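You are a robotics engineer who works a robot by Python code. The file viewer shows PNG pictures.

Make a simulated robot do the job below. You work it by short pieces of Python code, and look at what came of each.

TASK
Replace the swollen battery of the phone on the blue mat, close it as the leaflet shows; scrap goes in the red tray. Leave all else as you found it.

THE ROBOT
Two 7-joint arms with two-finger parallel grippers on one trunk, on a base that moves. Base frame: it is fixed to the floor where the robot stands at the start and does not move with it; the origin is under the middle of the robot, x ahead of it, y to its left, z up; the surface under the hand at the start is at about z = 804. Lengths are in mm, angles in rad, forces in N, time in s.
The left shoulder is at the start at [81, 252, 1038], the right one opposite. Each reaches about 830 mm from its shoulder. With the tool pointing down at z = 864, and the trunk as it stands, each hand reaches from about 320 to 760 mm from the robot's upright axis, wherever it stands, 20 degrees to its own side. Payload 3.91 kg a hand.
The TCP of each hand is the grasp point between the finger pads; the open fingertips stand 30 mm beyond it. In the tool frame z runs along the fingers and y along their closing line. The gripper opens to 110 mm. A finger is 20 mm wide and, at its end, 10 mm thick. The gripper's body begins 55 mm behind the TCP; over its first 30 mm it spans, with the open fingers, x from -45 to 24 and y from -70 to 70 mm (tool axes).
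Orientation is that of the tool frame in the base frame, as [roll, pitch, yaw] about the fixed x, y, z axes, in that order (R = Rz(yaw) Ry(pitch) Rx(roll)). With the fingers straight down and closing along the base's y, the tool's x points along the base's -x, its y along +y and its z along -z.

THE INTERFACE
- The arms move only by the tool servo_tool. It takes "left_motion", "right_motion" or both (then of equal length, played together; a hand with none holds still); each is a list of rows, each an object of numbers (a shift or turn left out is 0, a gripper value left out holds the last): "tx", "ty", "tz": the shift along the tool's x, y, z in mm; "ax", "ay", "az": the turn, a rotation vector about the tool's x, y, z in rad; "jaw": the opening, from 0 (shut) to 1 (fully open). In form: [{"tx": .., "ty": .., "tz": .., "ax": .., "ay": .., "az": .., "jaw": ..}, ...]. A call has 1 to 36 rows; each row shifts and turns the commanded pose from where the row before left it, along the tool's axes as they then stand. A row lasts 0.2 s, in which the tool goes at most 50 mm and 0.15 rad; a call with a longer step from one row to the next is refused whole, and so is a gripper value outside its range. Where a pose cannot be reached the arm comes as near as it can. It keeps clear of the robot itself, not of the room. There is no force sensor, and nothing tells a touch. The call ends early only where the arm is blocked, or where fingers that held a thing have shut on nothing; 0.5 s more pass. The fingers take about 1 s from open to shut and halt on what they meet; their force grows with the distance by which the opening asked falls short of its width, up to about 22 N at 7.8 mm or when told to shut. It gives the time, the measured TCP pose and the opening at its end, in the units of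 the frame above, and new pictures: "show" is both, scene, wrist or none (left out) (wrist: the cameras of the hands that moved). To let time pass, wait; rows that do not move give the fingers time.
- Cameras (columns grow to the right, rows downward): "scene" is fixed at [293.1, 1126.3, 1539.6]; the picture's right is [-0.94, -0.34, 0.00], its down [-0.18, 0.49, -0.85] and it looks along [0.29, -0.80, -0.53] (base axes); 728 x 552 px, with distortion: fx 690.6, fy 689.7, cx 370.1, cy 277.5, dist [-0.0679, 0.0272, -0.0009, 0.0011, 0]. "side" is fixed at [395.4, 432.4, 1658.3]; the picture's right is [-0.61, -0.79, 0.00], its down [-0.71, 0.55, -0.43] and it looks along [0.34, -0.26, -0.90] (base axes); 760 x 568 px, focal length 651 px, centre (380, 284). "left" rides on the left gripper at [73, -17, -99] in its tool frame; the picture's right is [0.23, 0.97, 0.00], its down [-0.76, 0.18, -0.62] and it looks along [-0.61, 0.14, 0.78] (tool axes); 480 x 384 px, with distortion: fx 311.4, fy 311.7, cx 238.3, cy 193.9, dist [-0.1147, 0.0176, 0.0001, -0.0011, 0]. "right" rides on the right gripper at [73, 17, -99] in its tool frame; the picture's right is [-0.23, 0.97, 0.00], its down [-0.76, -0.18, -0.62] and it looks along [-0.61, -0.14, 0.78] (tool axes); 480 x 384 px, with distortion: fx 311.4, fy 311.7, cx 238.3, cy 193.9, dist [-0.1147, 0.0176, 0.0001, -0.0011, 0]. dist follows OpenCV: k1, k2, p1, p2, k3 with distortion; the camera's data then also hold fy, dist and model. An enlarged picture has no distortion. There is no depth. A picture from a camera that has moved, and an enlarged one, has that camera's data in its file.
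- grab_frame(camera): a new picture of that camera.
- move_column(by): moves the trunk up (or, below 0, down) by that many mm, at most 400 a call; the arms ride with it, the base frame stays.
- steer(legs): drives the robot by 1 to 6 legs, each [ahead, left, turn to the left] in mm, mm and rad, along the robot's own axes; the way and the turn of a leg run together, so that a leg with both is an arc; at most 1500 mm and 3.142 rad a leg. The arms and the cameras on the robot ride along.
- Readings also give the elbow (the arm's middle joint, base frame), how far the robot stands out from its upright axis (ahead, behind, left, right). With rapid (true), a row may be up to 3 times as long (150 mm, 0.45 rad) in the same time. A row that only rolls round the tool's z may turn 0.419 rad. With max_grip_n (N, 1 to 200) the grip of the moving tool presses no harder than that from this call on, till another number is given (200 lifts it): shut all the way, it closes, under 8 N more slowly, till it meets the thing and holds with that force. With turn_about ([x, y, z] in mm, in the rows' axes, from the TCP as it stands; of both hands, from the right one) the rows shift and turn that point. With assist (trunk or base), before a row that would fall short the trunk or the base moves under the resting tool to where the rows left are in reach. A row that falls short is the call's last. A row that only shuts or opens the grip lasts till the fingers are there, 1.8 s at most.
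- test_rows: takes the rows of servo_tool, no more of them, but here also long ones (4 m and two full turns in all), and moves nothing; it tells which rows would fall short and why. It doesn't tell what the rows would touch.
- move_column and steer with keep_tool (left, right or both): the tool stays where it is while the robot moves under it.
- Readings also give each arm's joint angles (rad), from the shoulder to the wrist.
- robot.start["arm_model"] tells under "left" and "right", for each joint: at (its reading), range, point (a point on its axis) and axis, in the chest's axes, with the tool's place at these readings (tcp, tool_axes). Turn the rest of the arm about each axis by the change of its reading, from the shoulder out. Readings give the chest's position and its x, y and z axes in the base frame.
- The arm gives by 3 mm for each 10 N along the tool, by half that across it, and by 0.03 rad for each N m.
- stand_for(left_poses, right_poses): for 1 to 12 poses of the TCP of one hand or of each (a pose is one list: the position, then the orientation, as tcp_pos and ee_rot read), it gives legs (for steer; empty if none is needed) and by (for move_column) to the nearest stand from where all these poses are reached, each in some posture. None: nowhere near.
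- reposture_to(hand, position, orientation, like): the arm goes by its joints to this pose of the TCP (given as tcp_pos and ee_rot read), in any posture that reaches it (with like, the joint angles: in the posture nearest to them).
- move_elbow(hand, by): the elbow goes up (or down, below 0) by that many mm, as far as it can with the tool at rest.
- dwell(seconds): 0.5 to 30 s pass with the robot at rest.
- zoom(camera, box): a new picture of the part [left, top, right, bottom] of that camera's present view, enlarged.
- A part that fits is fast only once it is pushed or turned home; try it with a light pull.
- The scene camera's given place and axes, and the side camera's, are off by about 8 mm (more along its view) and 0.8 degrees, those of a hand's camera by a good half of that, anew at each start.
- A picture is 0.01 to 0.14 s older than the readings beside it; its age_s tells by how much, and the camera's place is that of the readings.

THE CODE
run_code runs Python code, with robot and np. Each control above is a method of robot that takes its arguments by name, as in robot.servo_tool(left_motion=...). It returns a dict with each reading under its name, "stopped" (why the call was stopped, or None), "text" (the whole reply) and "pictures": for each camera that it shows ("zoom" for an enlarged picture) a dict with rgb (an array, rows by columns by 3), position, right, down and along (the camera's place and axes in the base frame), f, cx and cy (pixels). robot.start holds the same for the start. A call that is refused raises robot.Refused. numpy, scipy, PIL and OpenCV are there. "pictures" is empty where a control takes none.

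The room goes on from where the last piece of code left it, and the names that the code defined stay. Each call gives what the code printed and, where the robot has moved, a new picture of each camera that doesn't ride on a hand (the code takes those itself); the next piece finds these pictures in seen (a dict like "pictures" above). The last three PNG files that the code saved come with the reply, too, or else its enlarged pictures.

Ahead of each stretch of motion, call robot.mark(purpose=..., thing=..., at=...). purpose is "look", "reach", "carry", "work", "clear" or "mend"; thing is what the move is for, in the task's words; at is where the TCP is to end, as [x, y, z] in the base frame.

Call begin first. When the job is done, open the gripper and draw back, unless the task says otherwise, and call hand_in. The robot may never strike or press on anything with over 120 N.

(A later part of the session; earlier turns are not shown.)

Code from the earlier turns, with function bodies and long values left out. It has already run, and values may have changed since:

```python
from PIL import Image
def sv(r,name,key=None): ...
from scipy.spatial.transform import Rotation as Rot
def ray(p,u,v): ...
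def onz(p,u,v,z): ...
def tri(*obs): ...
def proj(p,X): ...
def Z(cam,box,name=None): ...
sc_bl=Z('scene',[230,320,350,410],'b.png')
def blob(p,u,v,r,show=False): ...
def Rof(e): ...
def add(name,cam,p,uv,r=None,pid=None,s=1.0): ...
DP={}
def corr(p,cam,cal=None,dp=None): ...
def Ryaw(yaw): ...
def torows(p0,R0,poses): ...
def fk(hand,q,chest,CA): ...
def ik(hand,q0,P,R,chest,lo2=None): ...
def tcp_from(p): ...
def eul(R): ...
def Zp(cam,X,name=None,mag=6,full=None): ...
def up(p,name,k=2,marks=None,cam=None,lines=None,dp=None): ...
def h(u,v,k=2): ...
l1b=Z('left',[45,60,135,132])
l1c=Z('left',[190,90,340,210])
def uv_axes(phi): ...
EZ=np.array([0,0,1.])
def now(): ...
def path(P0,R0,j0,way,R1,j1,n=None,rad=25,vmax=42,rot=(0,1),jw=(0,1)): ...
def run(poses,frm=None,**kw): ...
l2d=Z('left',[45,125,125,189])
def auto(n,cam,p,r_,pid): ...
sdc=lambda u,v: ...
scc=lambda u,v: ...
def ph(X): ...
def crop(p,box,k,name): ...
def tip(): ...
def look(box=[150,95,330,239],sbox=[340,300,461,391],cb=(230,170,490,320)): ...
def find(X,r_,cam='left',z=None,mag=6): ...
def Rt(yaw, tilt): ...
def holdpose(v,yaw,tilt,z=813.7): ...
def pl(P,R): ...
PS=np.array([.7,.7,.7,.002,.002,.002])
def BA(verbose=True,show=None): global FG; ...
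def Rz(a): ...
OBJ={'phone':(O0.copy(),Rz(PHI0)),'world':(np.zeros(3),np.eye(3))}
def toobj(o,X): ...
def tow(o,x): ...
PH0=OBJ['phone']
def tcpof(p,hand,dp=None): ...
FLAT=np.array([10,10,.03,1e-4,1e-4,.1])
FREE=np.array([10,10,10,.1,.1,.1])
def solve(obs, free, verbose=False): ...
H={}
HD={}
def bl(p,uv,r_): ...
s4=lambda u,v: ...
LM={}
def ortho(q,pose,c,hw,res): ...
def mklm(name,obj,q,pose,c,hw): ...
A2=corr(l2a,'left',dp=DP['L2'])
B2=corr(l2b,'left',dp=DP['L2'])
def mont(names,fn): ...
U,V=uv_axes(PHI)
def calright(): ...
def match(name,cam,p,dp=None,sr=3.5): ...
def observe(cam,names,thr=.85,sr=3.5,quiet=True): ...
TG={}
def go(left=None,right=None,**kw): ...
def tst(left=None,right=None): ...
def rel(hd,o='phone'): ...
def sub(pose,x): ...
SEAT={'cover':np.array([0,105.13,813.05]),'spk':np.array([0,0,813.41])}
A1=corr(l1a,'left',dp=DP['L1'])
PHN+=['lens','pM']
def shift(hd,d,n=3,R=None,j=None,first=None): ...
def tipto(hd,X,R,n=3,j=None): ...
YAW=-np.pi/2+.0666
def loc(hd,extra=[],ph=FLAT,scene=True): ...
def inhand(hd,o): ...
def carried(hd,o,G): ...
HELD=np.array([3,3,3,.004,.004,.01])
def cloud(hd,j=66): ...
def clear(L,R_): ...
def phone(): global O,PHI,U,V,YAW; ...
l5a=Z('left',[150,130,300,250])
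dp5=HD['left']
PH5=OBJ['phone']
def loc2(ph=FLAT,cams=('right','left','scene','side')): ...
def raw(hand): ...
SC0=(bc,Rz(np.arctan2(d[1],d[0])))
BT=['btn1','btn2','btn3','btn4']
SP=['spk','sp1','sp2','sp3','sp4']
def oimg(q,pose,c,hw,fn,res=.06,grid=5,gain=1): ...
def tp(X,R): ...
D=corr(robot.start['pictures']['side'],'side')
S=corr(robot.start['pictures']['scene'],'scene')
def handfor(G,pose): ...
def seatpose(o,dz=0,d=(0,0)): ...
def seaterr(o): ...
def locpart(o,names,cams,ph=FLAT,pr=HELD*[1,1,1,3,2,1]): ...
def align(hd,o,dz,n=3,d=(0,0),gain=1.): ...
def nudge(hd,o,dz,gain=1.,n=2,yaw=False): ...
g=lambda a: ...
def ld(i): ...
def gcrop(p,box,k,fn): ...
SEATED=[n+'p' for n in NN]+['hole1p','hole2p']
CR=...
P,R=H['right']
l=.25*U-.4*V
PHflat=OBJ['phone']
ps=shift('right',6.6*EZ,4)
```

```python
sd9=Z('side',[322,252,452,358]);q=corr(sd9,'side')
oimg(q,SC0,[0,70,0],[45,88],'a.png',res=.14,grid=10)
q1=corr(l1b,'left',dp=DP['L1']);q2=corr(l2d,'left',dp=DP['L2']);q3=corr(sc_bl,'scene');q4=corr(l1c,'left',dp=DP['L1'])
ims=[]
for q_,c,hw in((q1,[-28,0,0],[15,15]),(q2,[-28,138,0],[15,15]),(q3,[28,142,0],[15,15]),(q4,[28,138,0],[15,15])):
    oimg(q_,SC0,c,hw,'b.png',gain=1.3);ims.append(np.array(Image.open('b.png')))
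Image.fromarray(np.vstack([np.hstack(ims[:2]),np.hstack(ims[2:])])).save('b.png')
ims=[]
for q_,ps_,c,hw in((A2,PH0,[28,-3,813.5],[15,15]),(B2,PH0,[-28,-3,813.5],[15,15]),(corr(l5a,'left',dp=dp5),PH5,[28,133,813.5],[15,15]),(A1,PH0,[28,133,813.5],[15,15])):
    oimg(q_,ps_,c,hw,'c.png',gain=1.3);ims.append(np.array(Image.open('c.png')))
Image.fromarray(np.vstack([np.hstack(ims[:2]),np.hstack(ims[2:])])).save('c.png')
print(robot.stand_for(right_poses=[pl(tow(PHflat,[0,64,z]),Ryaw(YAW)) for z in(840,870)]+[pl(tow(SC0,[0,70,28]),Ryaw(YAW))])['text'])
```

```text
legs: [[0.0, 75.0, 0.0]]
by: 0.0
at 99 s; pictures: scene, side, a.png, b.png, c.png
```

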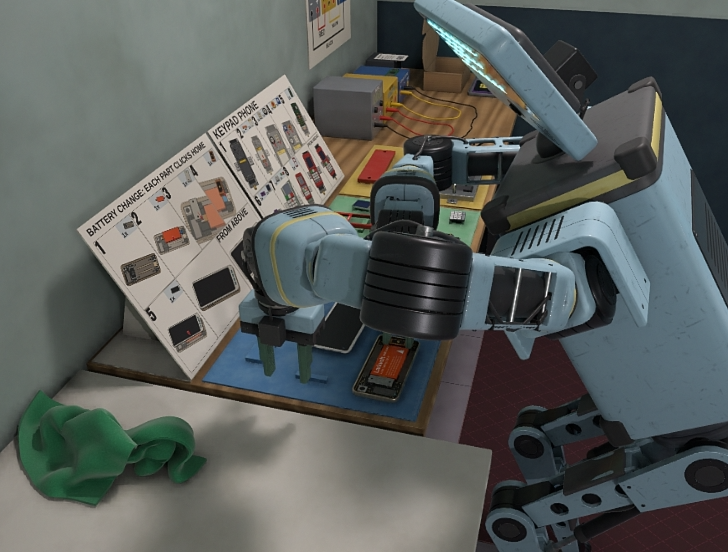

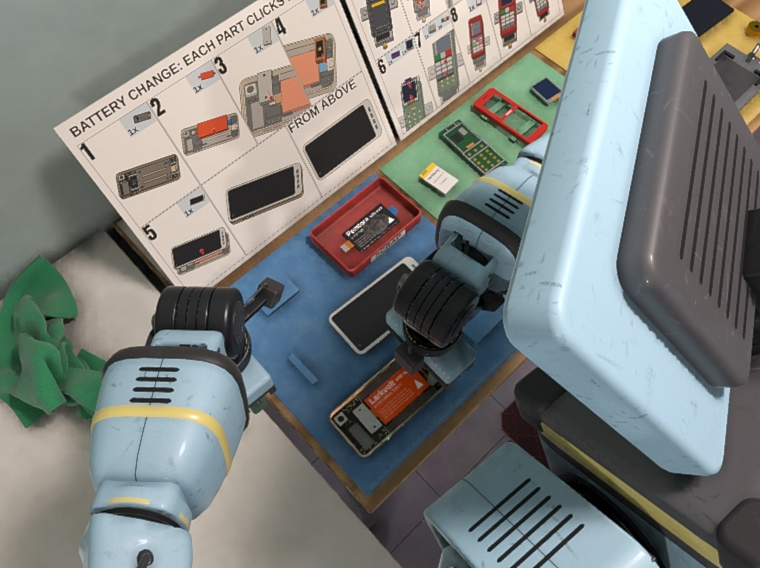

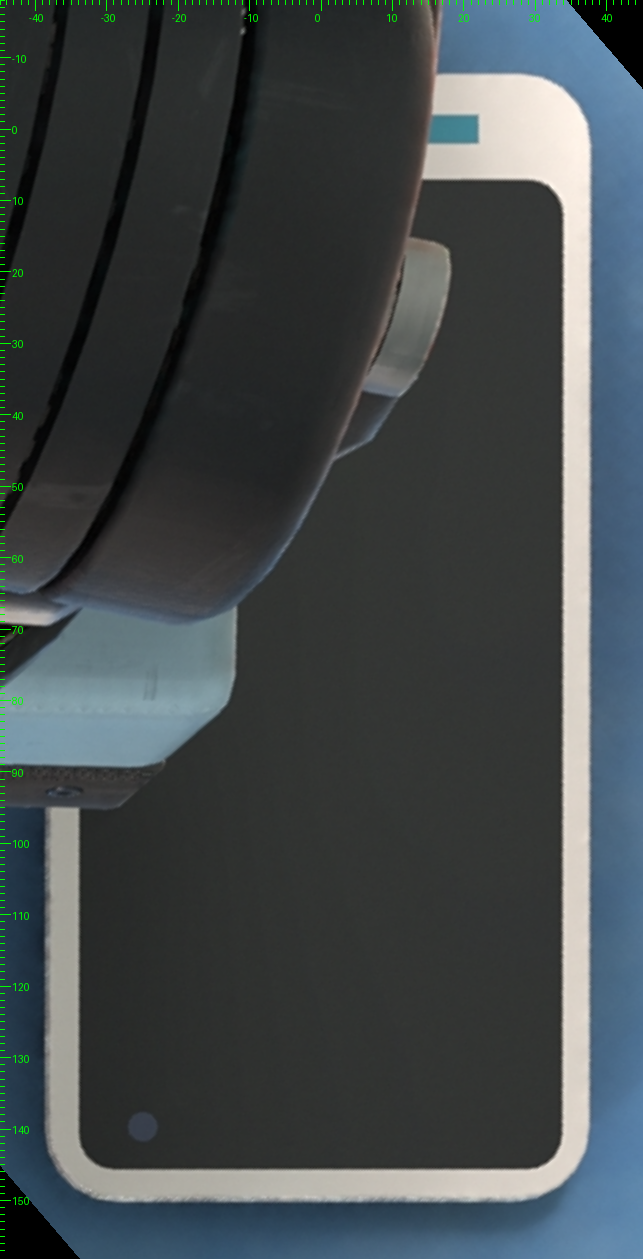

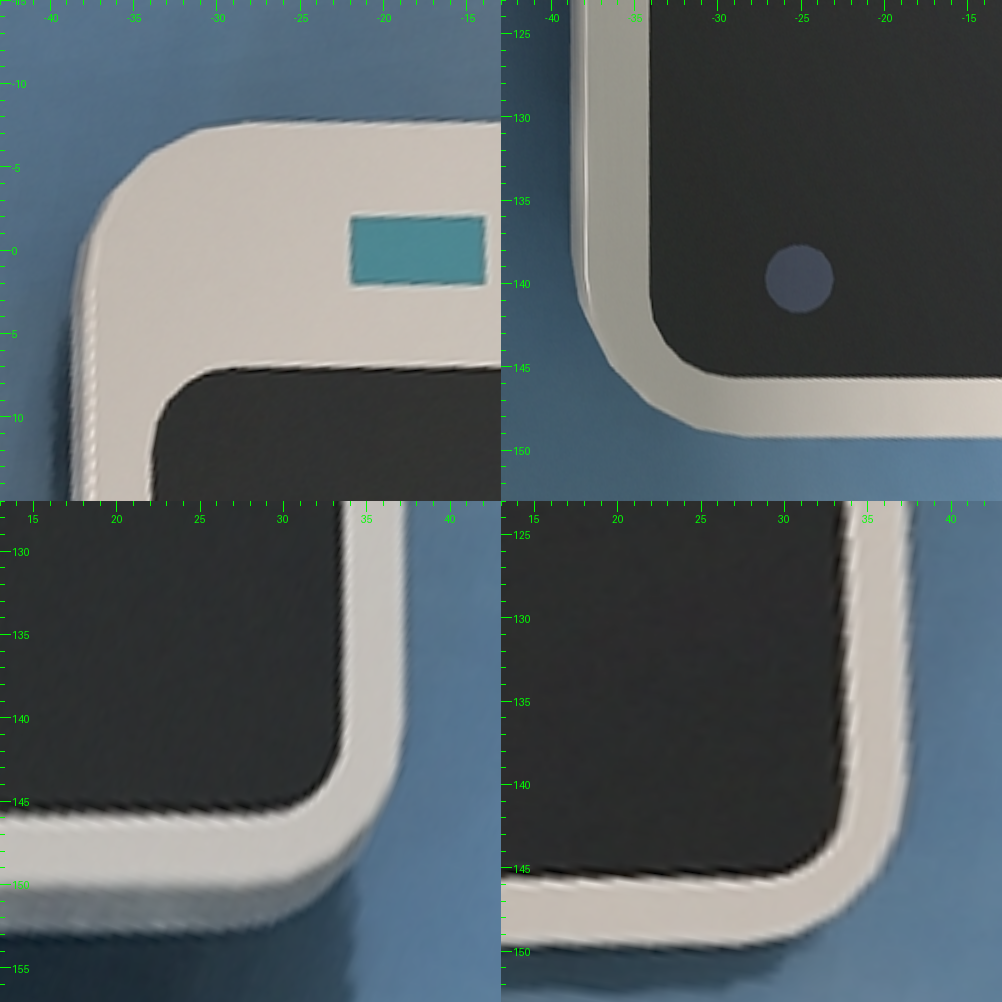

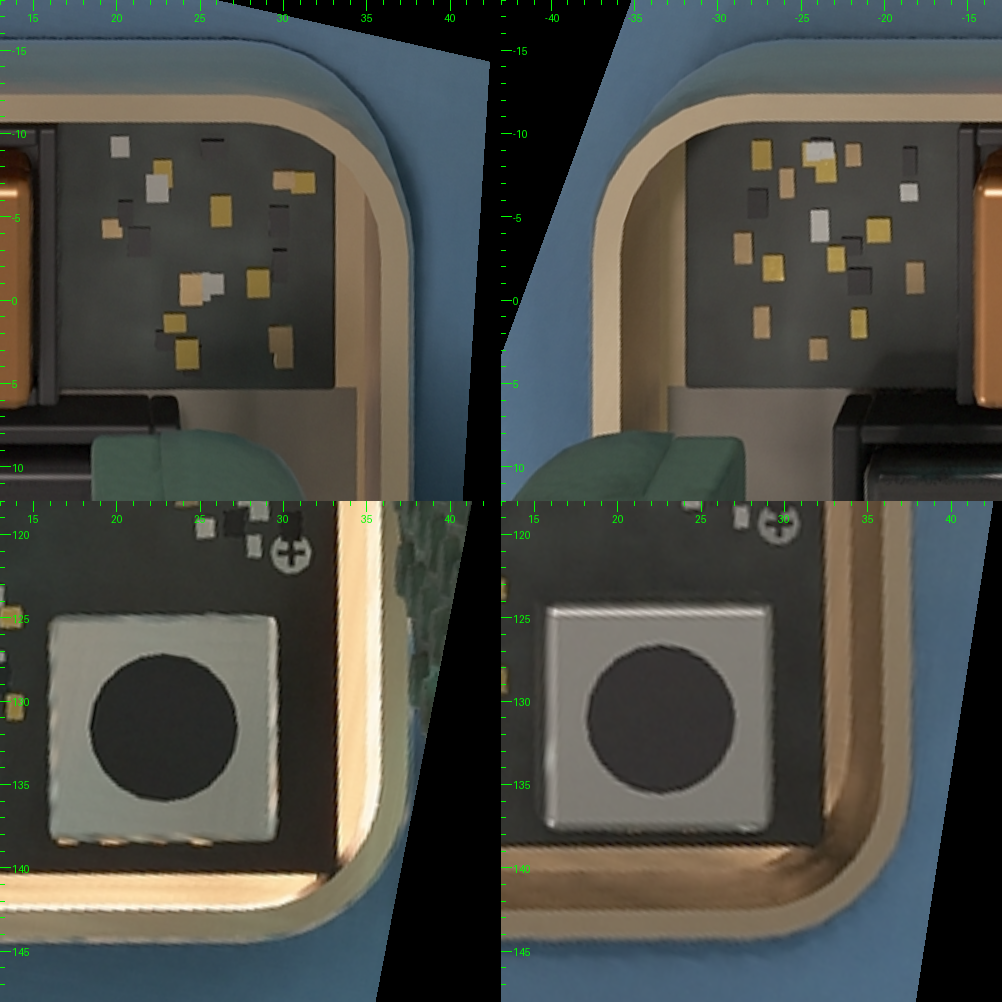

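```python
# re-centre the screen's frame
SCC=(tow(SC0,[-.09,70.9,0]),Rz(.0018)@SC0[1])
for n in BT+['dot']:
    o_,c,hw,T=LM[n];LM[n]=(o_,toobj(SCC,tow(SC0,c)),hw,T)
OBJ['screen']=SCC
P,R=H['right'];sy=Rot.from_matrix(SCC[1]).as_rotvec()[2];Rsc=Ryaw(-np.pi/2+sy);rt=tow(SCC,[0,-3,48])
ps=[(P-1.3*EZ,R,None),(P-1.3*EZ,R,36)]+path(P-1.3*EZ,R,36,[P+30*EZ,rt+8*EZ,rt],Rsc,88,n=9,rad=14,jw=(.2,.85))
if tst(None,ps):
    robot.mark(purpose='reach',thing='screen',at=[float(x) for x in rt-20*EZ])
    r=go(None,ps)
OBJ['phone']=PHflat;OBJ['spk']=seatpose('spk')
locpart('spk',SP,('right','scene','side'),pr=HELD)
print('cloth',tri((S,205,462),(D,140,432))[0])
Z('scene',[330,325,451,416],'b.png');up(robot.grab_frame(camera='right')['pictures']['right'],'a.png');Z('side',[325,340,452,465],'c.png')
```

```text
11 every row is in reach
t 101.6 stopped None
right P [694.65 187.93 867.23] err [-0.76  0.03  3.83] mrad [ 1.2   4.43 -2.68] jaw 87.8 q [2.143, -0.14, -1.499, 1.346, 1.543, -1.639, -0.136]
right pA:0.48 pB:0.11 sB:0.54 sB2:0.34 sA:0.92 sA2:0.70 lens:0.14 pM:0.27 n1p:0.99 n2p:0.35 n3p:0.21 hole1p:0.33 spk:0.98 sp1:0.97 sp2:0.99 sp3:0.97 sp4:0.94
scene pA:0.89 pB:0.90 pA2:0.91 pB2:0.87 pA3:0.66 sB:0.92 sB2:0.83 sA:0.95 sA2:0.88 lens:0.99 pM:0.92 n1p:0.99 n2p:0.95 n3p:0.98 n4p:0.92 n5p:0.98 hole1p:0.99 hole2p:0.99 spk:0.97 sp1:0.91 sp2:0.96 sp3:0.97 sp4:0.92
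side pA:0.93 pB:0.97 pA2:0.94 pB2:0.96 pA3:0.86 sB:0.94 sB2:0.90 sA:0.95 sA2:0.92 lens:0.99 pM:0.96 n1p:0.99 n2p:0.97 n3p:0.99 n4p:0.96 n5p:0.99 hole1p:0.99 hole2p:0.99 spk:0.98 sp1:0.98 sp2:0.90 sp3:0.90 sp4:0.97
solve n 51 rms 0.53 {'right': array([-1.74, -0.32, -0.21, -0.49,  0.95, -0.29])} []
phone [586.39 208.25  -0.  ] 0.056131249994267836
>> spk off seat [ 0.06 -0.06 -0.01] mrad [ 0.1  -0.78  2.38]
cloth [755.04 559.51 806.24]
at 102 s; pictures: scene, side, b.png, a.png, c.png
```

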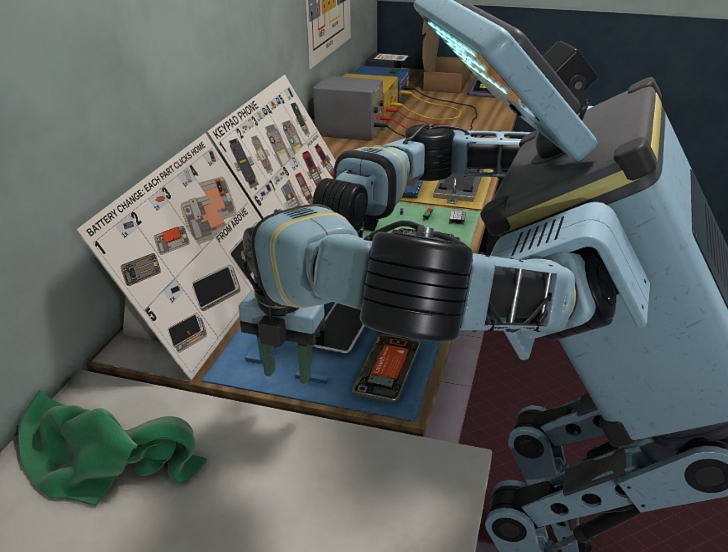

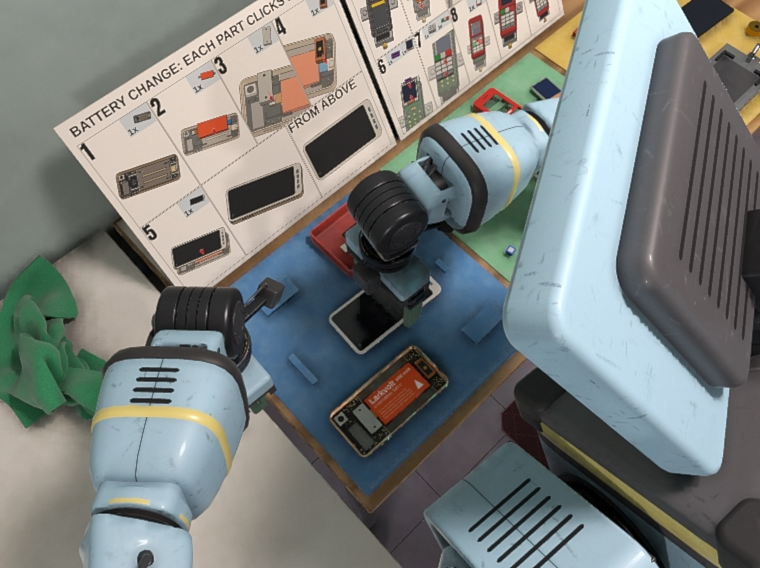

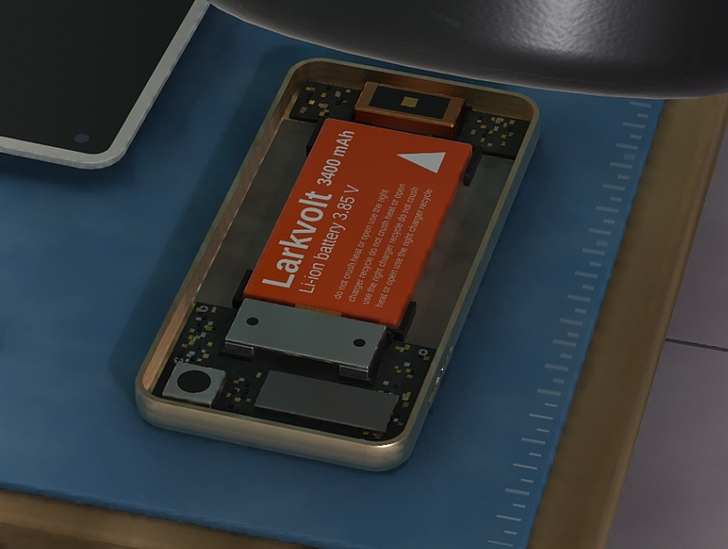

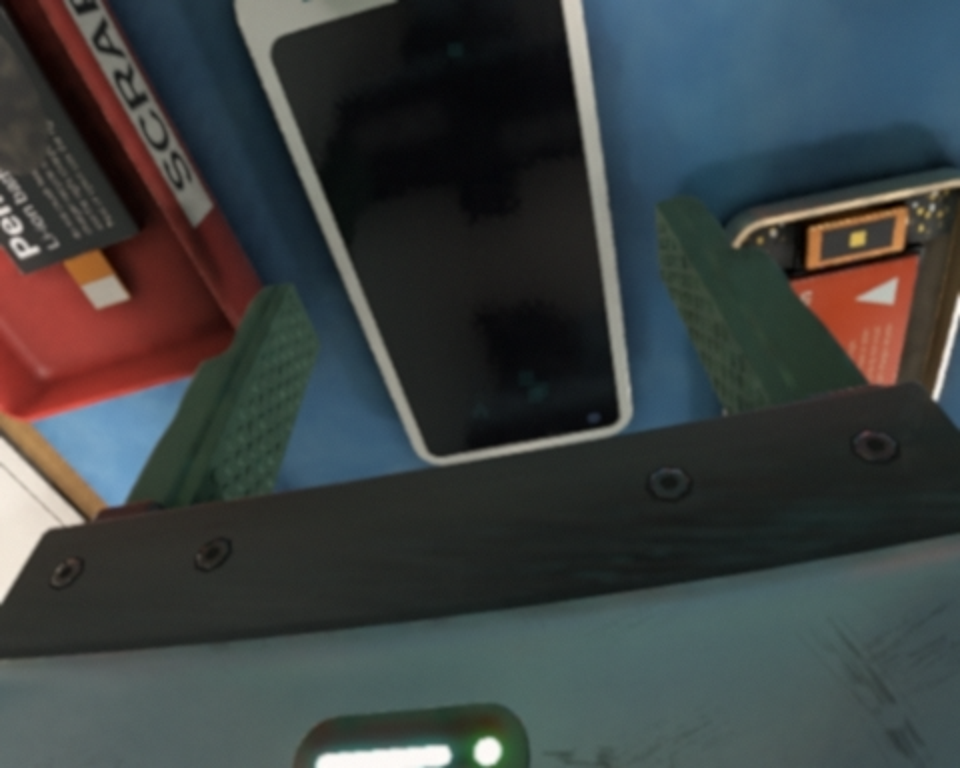

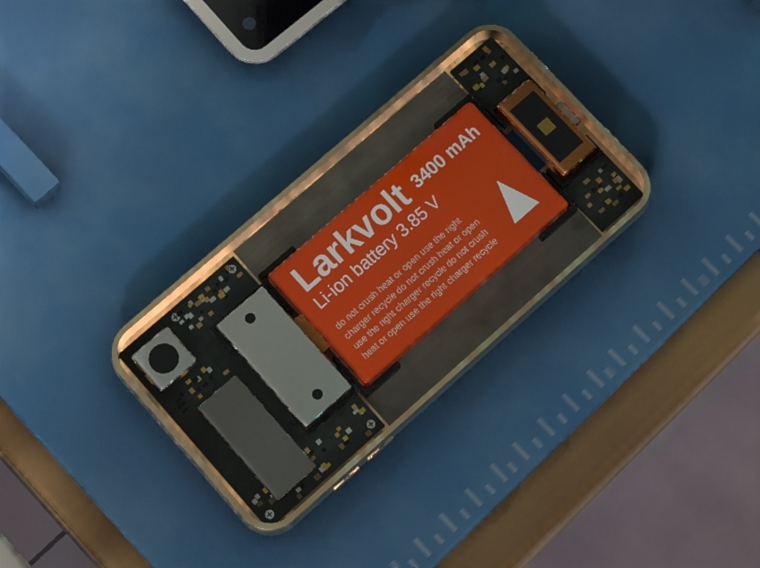

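```python
import inspect
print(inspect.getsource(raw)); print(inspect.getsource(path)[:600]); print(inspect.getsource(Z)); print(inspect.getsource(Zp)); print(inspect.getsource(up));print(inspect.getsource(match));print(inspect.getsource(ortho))
print(PHN,SEATED,BT,FLAT,HELD,FREE,PS)
print(OBJ['screen'],Rsc,H,HD)
for c in ['scene','side','right']:
    up(robot.grab_frame(camera=c)['pictures'][c],'v_%s.png'%c,2)
```

```text
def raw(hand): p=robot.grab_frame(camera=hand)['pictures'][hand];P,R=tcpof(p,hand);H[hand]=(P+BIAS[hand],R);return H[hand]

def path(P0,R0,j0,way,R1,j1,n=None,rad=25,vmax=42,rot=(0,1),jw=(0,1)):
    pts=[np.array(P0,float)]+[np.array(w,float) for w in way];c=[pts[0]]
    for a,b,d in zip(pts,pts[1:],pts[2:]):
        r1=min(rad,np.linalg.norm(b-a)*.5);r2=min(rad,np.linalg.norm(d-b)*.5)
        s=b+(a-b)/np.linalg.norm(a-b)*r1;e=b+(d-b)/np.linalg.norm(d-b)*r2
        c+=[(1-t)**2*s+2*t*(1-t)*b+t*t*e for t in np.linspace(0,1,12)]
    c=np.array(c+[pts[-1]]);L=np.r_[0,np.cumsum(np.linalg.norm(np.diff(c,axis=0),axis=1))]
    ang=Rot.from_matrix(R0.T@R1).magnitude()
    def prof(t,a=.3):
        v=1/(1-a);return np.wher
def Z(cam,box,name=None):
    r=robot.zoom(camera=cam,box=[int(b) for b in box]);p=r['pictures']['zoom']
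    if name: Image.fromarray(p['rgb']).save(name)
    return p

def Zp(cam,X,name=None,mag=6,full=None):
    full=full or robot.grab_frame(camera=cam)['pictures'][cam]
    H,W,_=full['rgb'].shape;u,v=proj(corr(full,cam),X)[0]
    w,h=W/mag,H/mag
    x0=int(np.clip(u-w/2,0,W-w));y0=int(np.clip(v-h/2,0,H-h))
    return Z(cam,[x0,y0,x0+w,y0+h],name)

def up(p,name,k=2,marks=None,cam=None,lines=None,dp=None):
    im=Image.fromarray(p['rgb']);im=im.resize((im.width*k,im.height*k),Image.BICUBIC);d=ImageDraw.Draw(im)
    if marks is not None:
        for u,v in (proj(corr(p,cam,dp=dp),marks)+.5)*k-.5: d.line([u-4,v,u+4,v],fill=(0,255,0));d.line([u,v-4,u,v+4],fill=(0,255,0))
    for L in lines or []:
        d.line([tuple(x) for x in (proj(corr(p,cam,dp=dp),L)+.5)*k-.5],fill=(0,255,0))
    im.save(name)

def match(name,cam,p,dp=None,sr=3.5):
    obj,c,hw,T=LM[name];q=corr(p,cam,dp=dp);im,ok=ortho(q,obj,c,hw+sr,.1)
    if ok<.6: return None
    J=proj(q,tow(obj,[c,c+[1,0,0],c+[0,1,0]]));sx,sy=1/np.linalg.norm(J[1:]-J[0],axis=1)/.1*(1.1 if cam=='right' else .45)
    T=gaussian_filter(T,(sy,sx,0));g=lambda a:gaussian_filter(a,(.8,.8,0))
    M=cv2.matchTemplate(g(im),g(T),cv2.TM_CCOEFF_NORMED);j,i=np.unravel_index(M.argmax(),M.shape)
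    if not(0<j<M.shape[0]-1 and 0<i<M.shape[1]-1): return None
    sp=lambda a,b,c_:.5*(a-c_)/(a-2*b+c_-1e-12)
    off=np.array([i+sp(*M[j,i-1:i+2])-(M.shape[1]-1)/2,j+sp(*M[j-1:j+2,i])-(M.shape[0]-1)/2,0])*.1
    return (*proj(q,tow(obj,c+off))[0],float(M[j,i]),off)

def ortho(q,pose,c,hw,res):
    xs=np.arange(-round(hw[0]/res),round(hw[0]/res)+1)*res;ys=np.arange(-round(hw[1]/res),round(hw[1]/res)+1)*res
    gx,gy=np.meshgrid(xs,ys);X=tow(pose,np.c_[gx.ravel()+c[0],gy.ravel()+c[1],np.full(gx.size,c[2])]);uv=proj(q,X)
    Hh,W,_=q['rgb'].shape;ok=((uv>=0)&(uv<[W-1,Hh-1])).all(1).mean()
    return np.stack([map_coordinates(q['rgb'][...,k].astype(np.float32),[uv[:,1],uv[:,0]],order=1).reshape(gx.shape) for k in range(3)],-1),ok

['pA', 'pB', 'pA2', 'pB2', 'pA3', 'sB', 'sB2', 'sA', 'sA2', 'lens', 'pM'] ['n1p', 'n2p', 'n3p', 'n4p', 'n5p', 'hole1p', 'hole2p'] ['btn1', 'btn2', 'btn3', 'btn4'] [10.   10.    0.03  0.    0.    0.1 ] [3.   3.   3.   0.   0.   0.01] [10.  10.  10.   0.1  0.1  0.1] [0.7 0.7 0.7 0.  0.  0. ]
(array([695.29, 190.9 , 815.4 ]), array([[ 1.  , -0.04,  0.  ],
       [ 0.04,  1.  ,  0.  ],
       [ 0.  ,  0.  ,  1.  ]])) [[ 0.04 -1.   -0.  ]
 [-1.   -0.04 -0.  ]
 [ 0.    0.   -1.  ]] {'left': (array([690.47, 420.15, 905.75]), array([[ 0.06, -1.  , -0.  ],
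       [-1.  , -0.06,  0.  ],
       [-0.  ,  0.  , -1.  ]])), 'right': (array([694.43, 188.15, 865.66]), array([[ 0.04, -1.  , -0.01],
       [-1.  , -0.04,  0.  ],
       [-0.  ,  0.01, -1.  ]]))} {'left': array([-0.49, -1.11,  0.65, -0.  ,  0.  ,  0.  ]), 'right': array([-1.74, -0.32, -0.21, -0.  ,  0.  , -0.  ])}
at 102 s; pictures: v_scene.png, v_side.png, v_right.png
```

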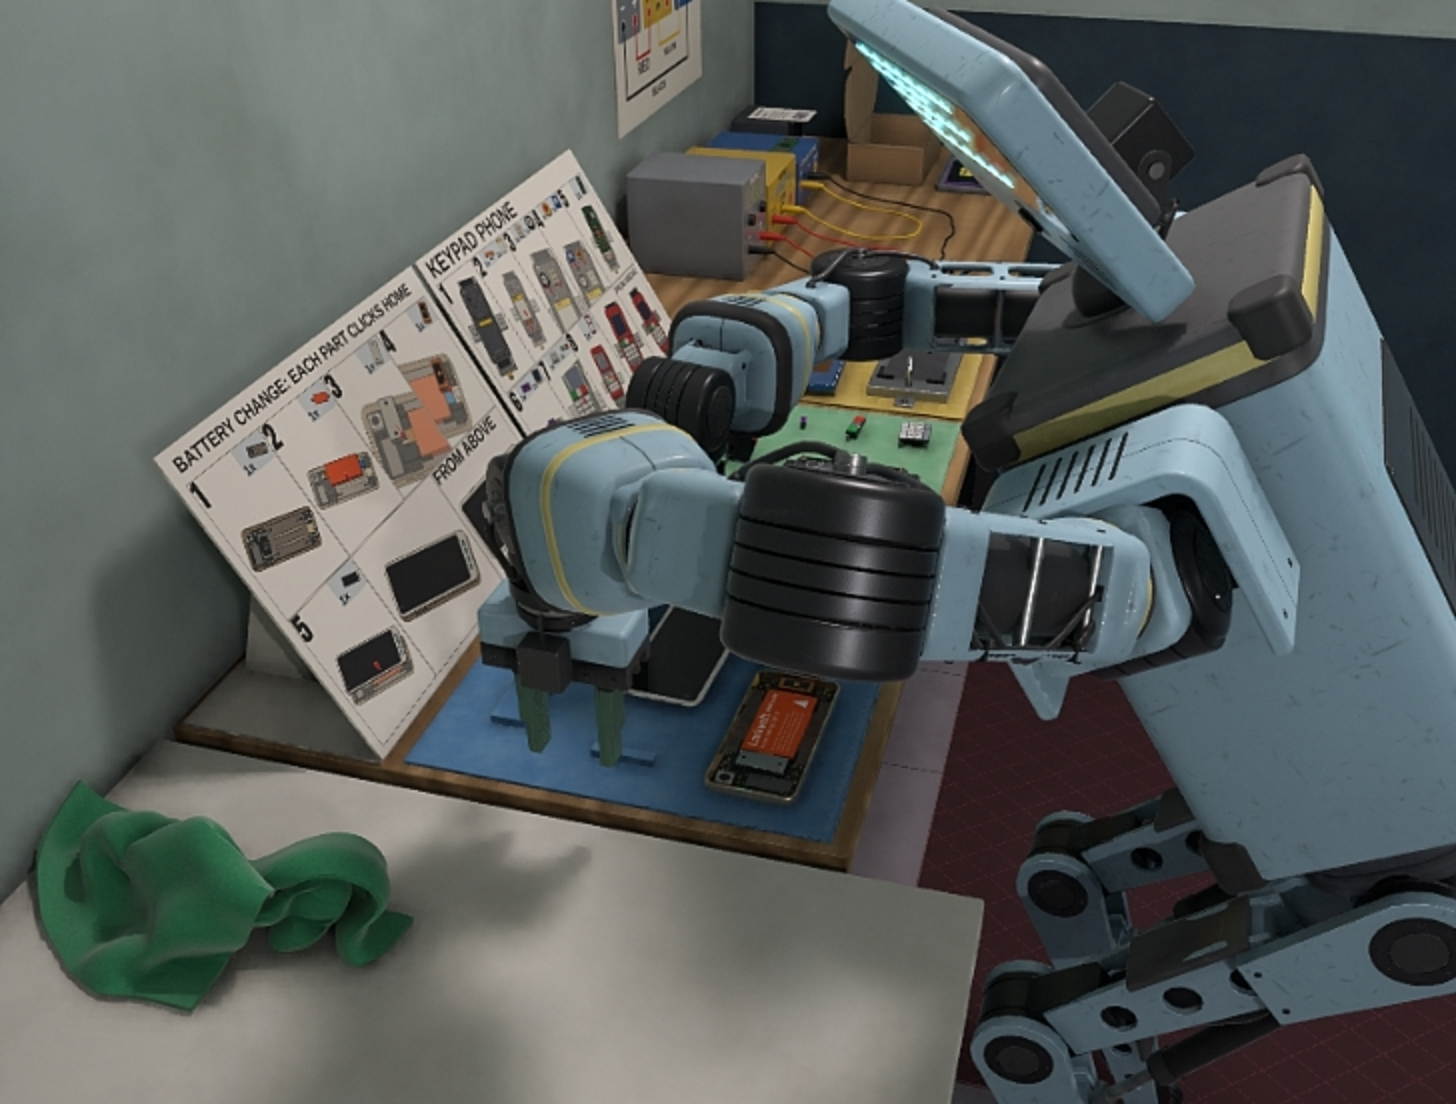

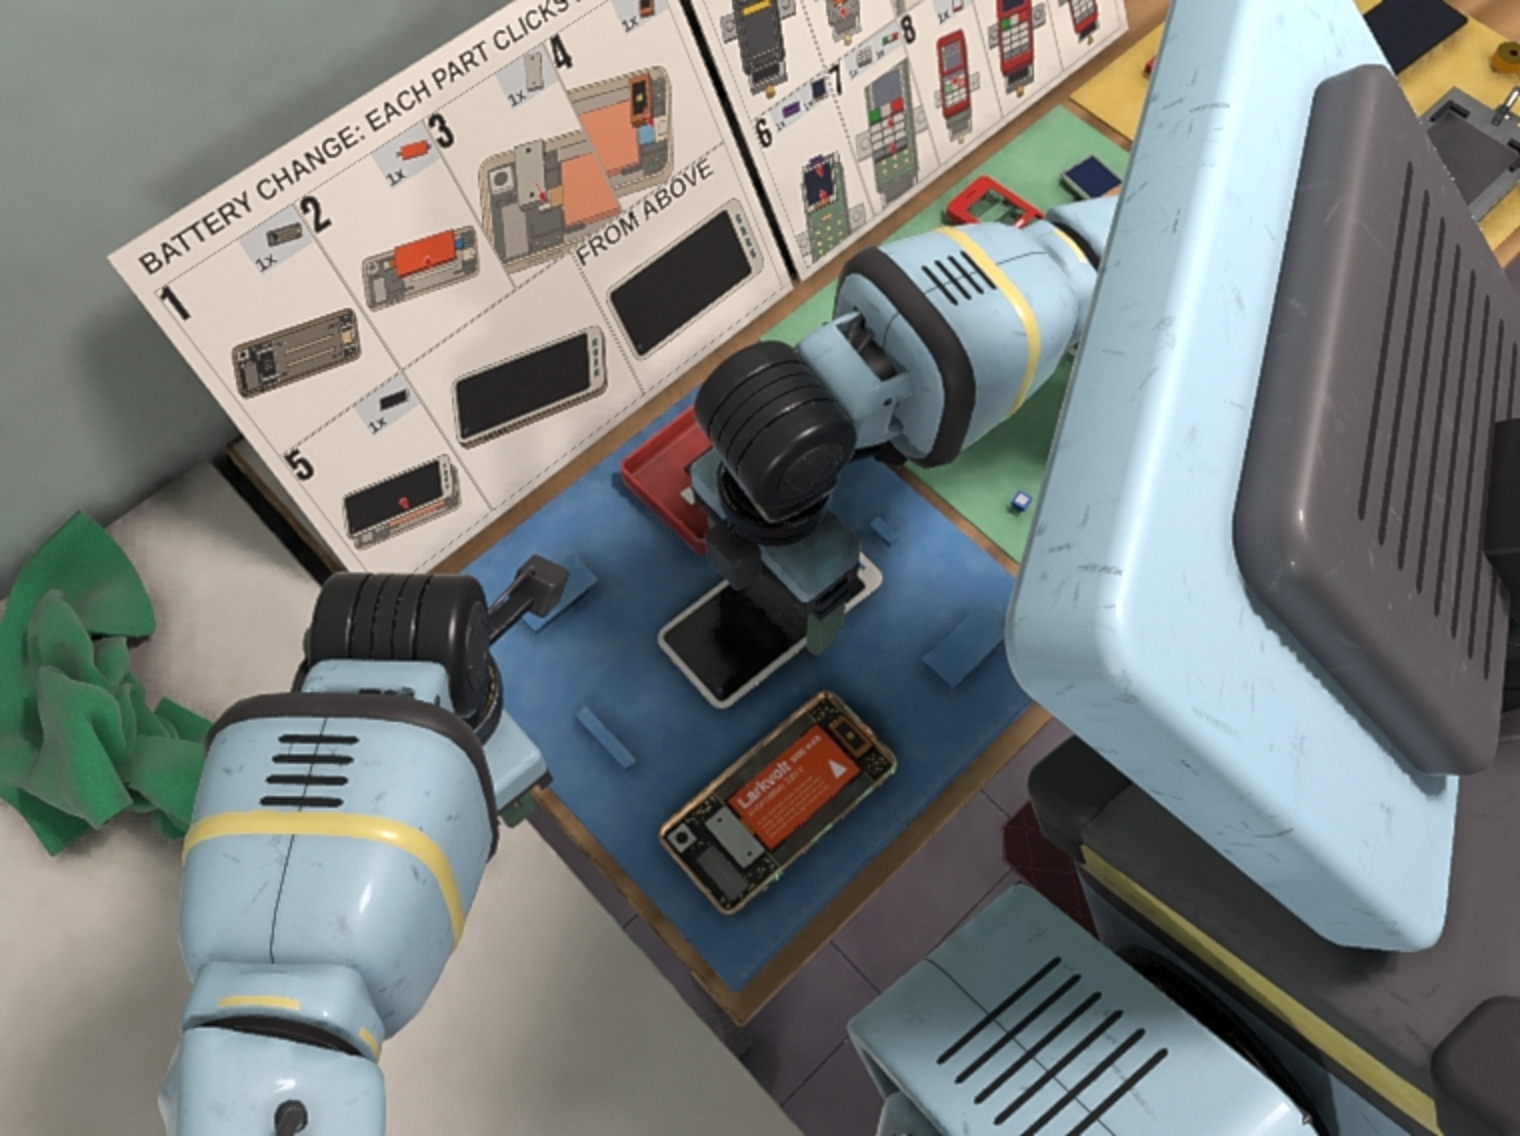

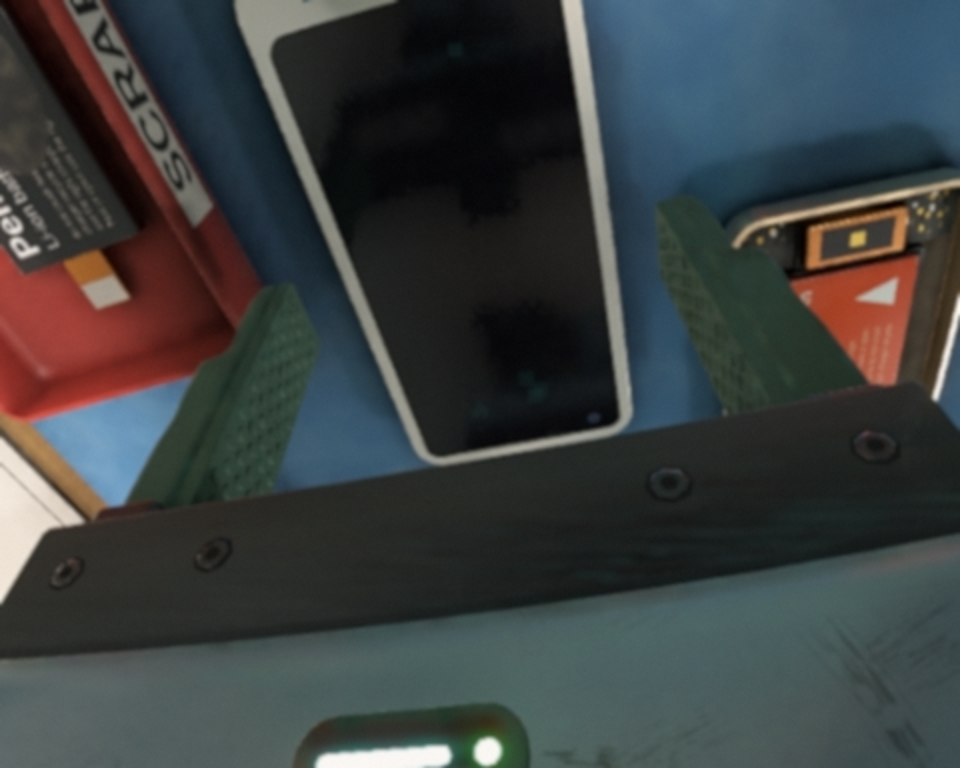

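```python
SEAT['screen']=np.array([0,65.87,816.3])
fs=robot.grab_frame(camera='scene')['pictures']['scene'];fd=robot.grab_frame(camera='side')['pictures']['side']
raw('right')
Rp=Ryaw(YAW)
def okat(dx,dy,v):
    s=np.array([dx,dy,0.])
    ps=[(np.r_[OBJ['screen'][0][:2],843.5]-s,Rsc,None),(np.r_[OBJ['screen'][0][:2],866]-s,Rsc,None),(tow('phone',[0,v,866])-s,Rp,None),(tow('phone',[0,v,838])-s,Rp,None)]
    t=robot.test_rows(right_motion=torows(*H['right'],ps))['text'];return 'every row' in t,t
for dx in (0,-30,-60,-90):
    print(dx,[(dy,[int(okat(dx,dy,v)[0]) for v in (66,80,100,125)]) for dy in (0,25,50,75)])
Z('side',[130,60,410,300],'leaf.png')
```

```text
0 [(0, [0, 0, 0, 0]), (25, [0, 0, 0, 0]), (50, [1, 0, 0, 0]), (75, [1, 1, 1, 0])]
-30 [(0, [0, 0, 0, 0]), (25, [0, 0, 0, 0]), (50, [1, 1, 0, 0]), (75, [1, 1, 1, 0])]
-60 [(0, [0, 0, 0, 0]), (25, [0, 0, 0, 0]), (50, [1, 0, 0, 0]), (75, [1, 1, 1, 0])]
-90 [(0, [0, 0, 0, 0]), (25, [0, 0, 0, 0]), (50, [1, 0, 0, 0]), (75, [1, 1, 0, 0])]
at 102 s; pictures: scene, side, leaf.png
```

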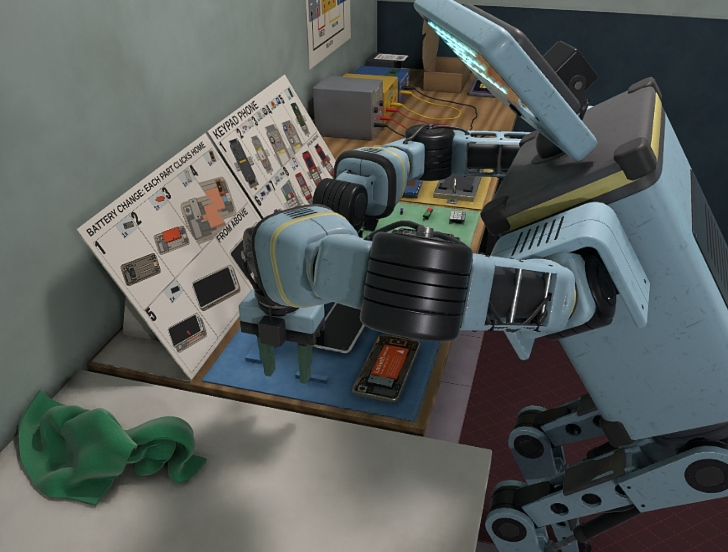

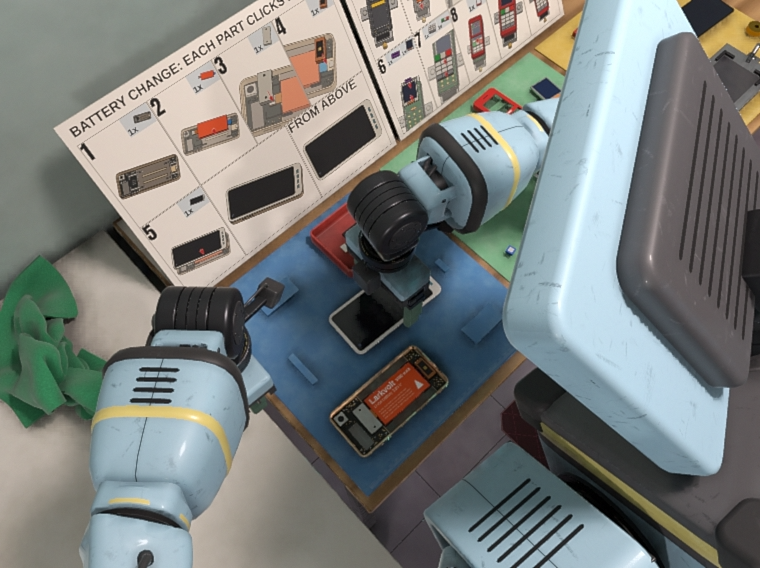

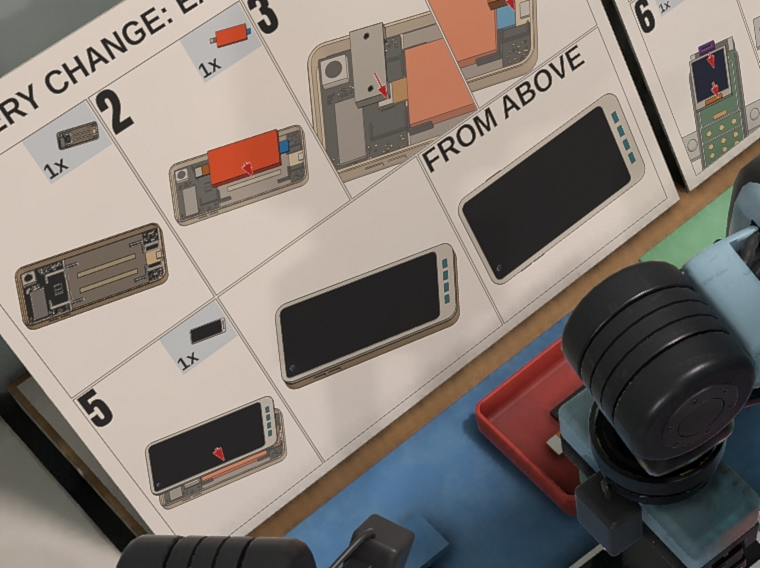

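```python
qs=corr(fs,'scene');qd=corr(fd,'side')
X,e=tri((qs,470,28),(qd,553,330));print(X,e)
for z in (1330,1380,1420):
    S=np.array([onz(qd,u,v,z) for u,v in [(560,100),(530,205),(505,300),(504,330),(515,350),(600,415)]])
    print(z,S[3])
    for s in [(0,75),(-30,55),(-45,60),(-60,65)]:
        print('  ',s,proj(qd,S+[s[0],s[1],0]).astype(int).tolist())
print(proj(qd,tow('phone',[[38,-12,814],[-38,-12,814],[-38,144,814],[38,144,814]])))
for s in [(-30,55),(-45,60),(-60,65),(-60,70)]:
    print(s,[int(okat(*s,v)[0]) for v in (66,72,80,90,100)],okat(*s,90)[1][:300])
```

```text
[ 456.54  295.2  1363.04] [20.357454376190507, 20.357454376190333]
1330 [ 458.16  296.88 1330.  ]
   (0, 75) [[475, 157], [436, 273], [402, 379], [398, 413], [408, 435], [493, 509]]
   (-30, 55) [[532, 171], [497, 290], [467, 399], [465, 434], [476, 457], [566, 533]]
   (-45, 60) [[543, 191], [509, 314], [479, 427], [478, 463], [489, 487], [582, 566]]
   (-60, 65) [[554, 211], [521, 339], [492, 456], [491, 494], [503, 519], [598, 602]]
1380 [ 448.39  317.35 1380.  ]
   (0, 75) [[460, 167], [418, 286], [382, 394], [378, 428], [388, 451], [473, 526]]
   (-30, 55) [[526, 184], [491, 306], [460, 418], [458, 454], [469, 478], [560, 556]]
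   (-45, 60) [[540, 208], [504, 335], [474, 452], [473, 489], [484, 514], [578, 596]]
   (-60, 65) [[553, 233], [519, 365], [490, 488], [488, 527], [500, 553], [598, 639]]
1420 [ 440.57  333.72 1420.  ]
   (0, 75) [[442, 179], [399, 300], [361, 410], [356, 446], [366, 469], [451, 546]]
   (-30, 55) [[520, 199], [484, 325], [452, 440], [450, 476], [461, 501], [553, 581]]
   (-45, 60) [[536, 228], [500, 359], [469, 480], [467, 519], [479, 545], [574, 631]]
   (-60, 65) [[552, 258], [517, 396], [487, 524], [485, 565], [498, 592], [597, 683]]
[[412.19 342.37]
 [450.35 381.61]
 [363.38 459.34]
 [325.79 415.76]]
(-30, 55) [1, 1, 1, 0, 0] right hand would fall short: row 3, 4 (row 3: the arm would meet the robot's body; short by 17.0 mm and 0.0 rad; the last pose is in reach with the trunk moved by 50.0 mm; with assist the robot looks for a place from which the rows are in reach)
(-45, 60) [1, 1, 1, 0, 0] right hand would fall short: row 3 (row 3: the arm would meet the robot's body; short by 9.0 mm and 0.0 rad; another posture of the arm reaches the last pose; with assist the robot looks for a place from which the rows are in reach)
(-60, 65) [1, 1, 1, 1, 0] every row is in reach
(-60, 70) [1, 1, 1, 1, 0] every row is in reach
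at 102 s; pictures: scene, side
```

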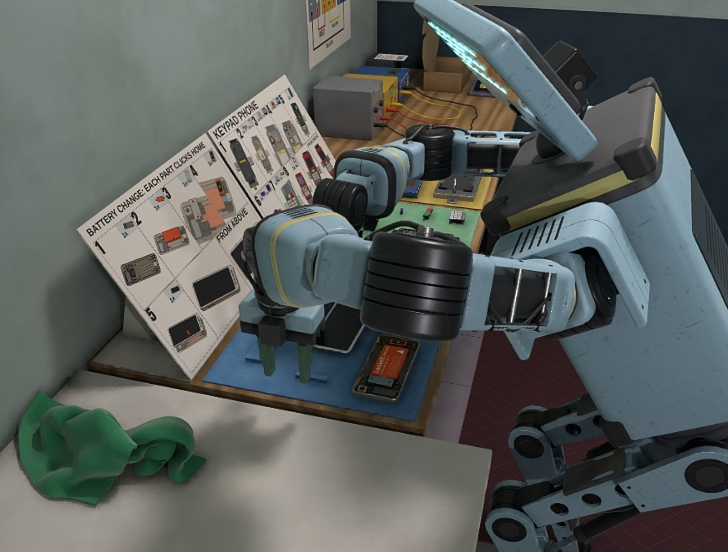

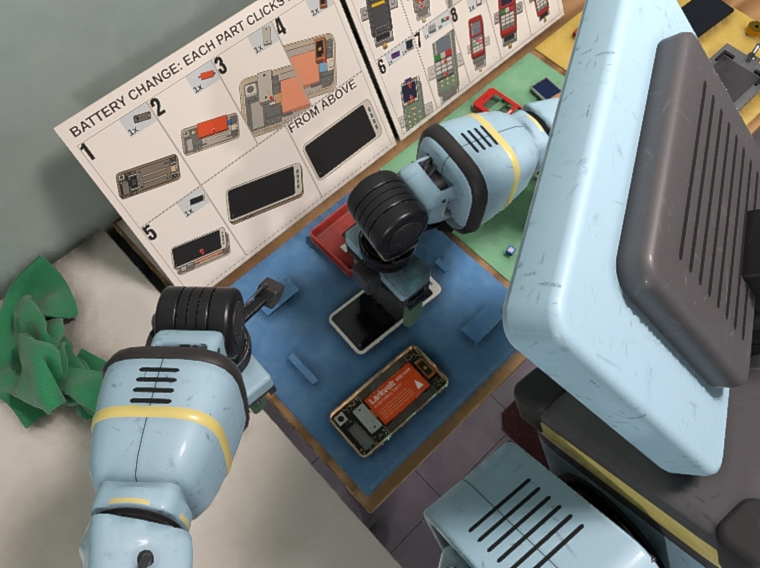

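```python
r=robot.grab_frame(camera='left');print(r['text']);print([k for k in r.keys()])
print(robot.start['text'][:2500])
up(r['pictures']['left'],'v_left.png',2)
for z in (804,850,900): print(z,onz(qs,491,450,z),onz(qs,484,551,z),onz(qs,85,371,z),onz(qd,392,567,z),onz(qd,108,230,z))
Z('scene',[400,300,728,552],'a.png');Z('side',[280,370,544,568],'b.png')
```

```text
taken
['stopped', 'text', 'taken', 'pictures']
time_s: 0.0
left_tcp_pos: [382.1, 439.0, 1047.2]
left_ee_rot: [-3.141, 0.003, -3.141]
left_opening: 110.1
left_joint angles: [0.684, 2.037, 0.208, 1.96, 2.119, -1.656, 0.442]
left_elbow: [93.0, 546.3, 1194.2]
right_tcp_pos: [548.1, -25.8, 1002.2]
right_ee_rot: [3.142, 0.002, 3.141]
right_opening: 110.2
right_joint angles: [2.386, 0.197, -1.433, 1.328, -1.393, 1.799, -1.976]
right_elbow: [403.5, -287.6, 1118.7]
trunk travel left (down, up): [-299.0, 215.0]
robot x, y, heading: [0.6, 1.4, 0.002]
stands out: [596.0, 316.0, 625.0, 358.0]
chest position: [62.6, -1.0, 1049.8]
chest axes: [[0.8325, 0.0, -0.554], [0.0, 1.0, 0.0], [0.554, 0.0, 0.8325]]
804 [382.84 394.06 804.  ] [354.24 564.98 804.  ] [1057.05  454.83  804.  ] [418.84 400.39 804.  ] [1061.52  444.53  804.  ]
850 [377.23 439.17 850.  ] [350.41 599.4  850.  ] [1009.27  496.14  850.  ] [417.45 402.18 850.  ] [1025.77  443.96  850.  ]
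900 [371.12 488.2  900.  ] [346.26 636.81 900.  ] [957.33 541.04 900.  ] [415.93 404.12 900.  ] [986.92 443.34 900.  ]
at 102 s; pictures: v_left.png, a.png, b.png
```

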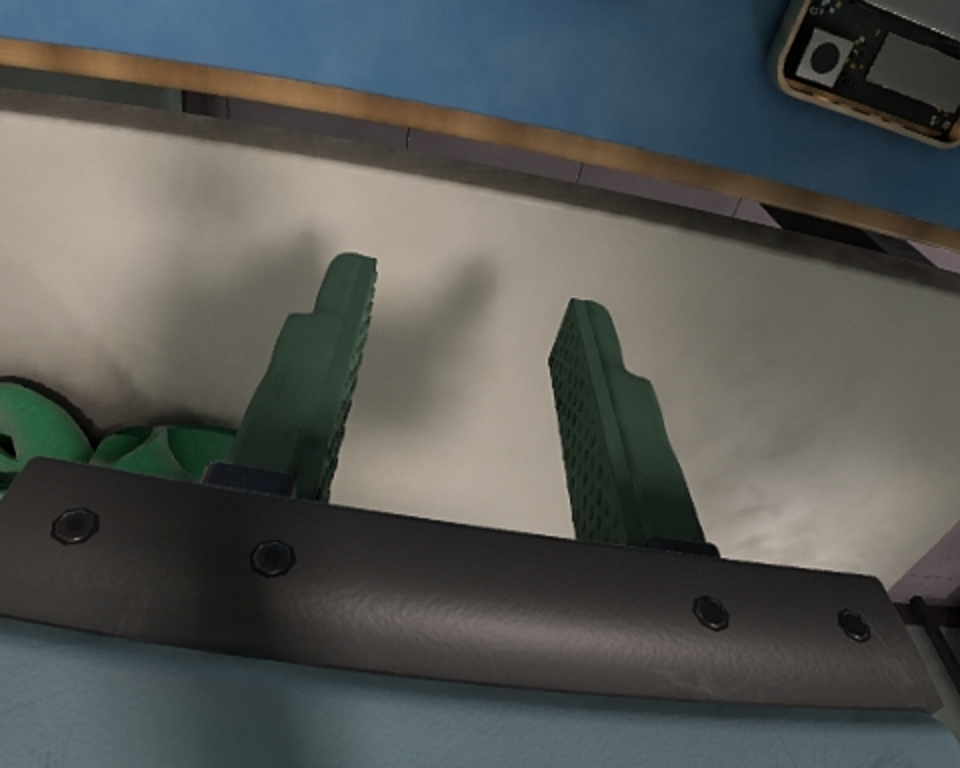

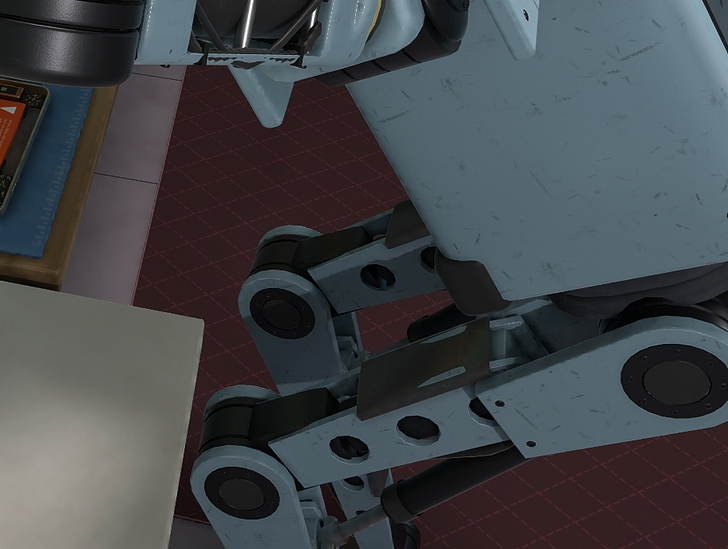

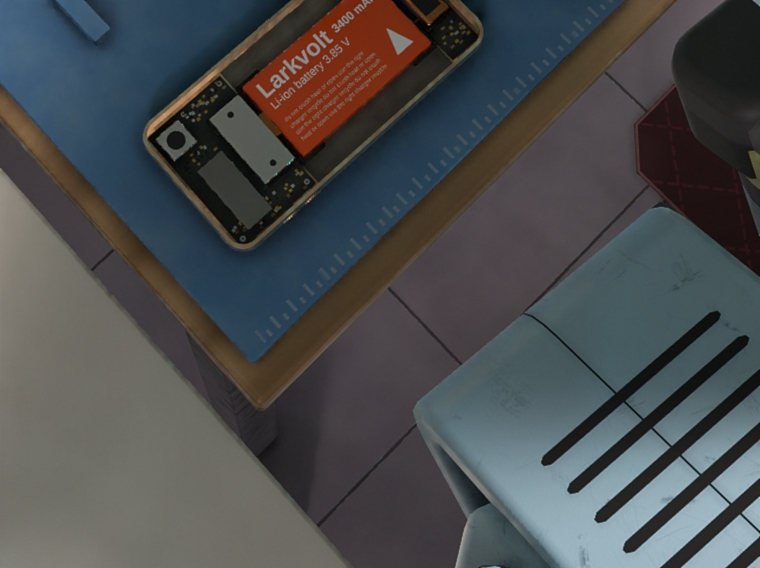

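```python
r_h0=robot.grab_frame(camera='right')['pictures']['right']
robot.mark(purpose='reach',thing='screen of the phone',at=[695.3,190.9,844])
r=robot.steer(legs=[[-50,66,0]],keep_tool='both');print(r['text'])
print(raw('right'),raw('left'))
up(robot.grab_frame(camera='right')['pictures']['right'],'v_right.png',2)
```

```text
time_s: 104.0
left_tcp_pos: [690.2, 421.3, 904.9]
left_ee_rot: [3.14, 0.001, -1.508]
left_opening: 46.2
left_joint angles: [-0.173, 2.403, 0.627, 1.864, 2.066, -1.143, 2.377]
left_elbow: [464.8, 594.6, 1208.6]
right_tcp_pos: [694.8, 188.6, 863.7]
right_ee_rot: [3.138, 0.001, -1.533]
right_opening: 87.8
right_joint angles: [2.143, 0.028, -1.503, 1.37, 1.546, -1.635, -0.276]
right_elbow: [593.0, -101.8, 1034.5]
trunk travel left (down, up): [-300.0, 215.0]
robot x, y, heading: [183.0, 134.2, -0.011]
stands out: [573.0, 316.0, 544.0, 311.0]
chest position: [246.9, 133.5, 1050.0]
chest axes: [[0.8324, -0.0073, -0.5541], [0.0089, 1.0, 0.0002], [0.554, -0.0051, 0.8325]]
(array([694.13, 187.45, 866.05]), array([[ 0.04, -1.  , -0.  ],
       [-1.  , -0.04,  0.  ],
       [-0.  ,  0.  , -1.  ]])) (array([688.72, 420.71, 904.35]), array([[ 0.06, -1.  , -0.  ],
       [-1.  , -0.06,  0.  ],
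       [-0.  ,  0.  , -1.  ]]))
at 104 s; pictures: scene, side, v_right.png
```

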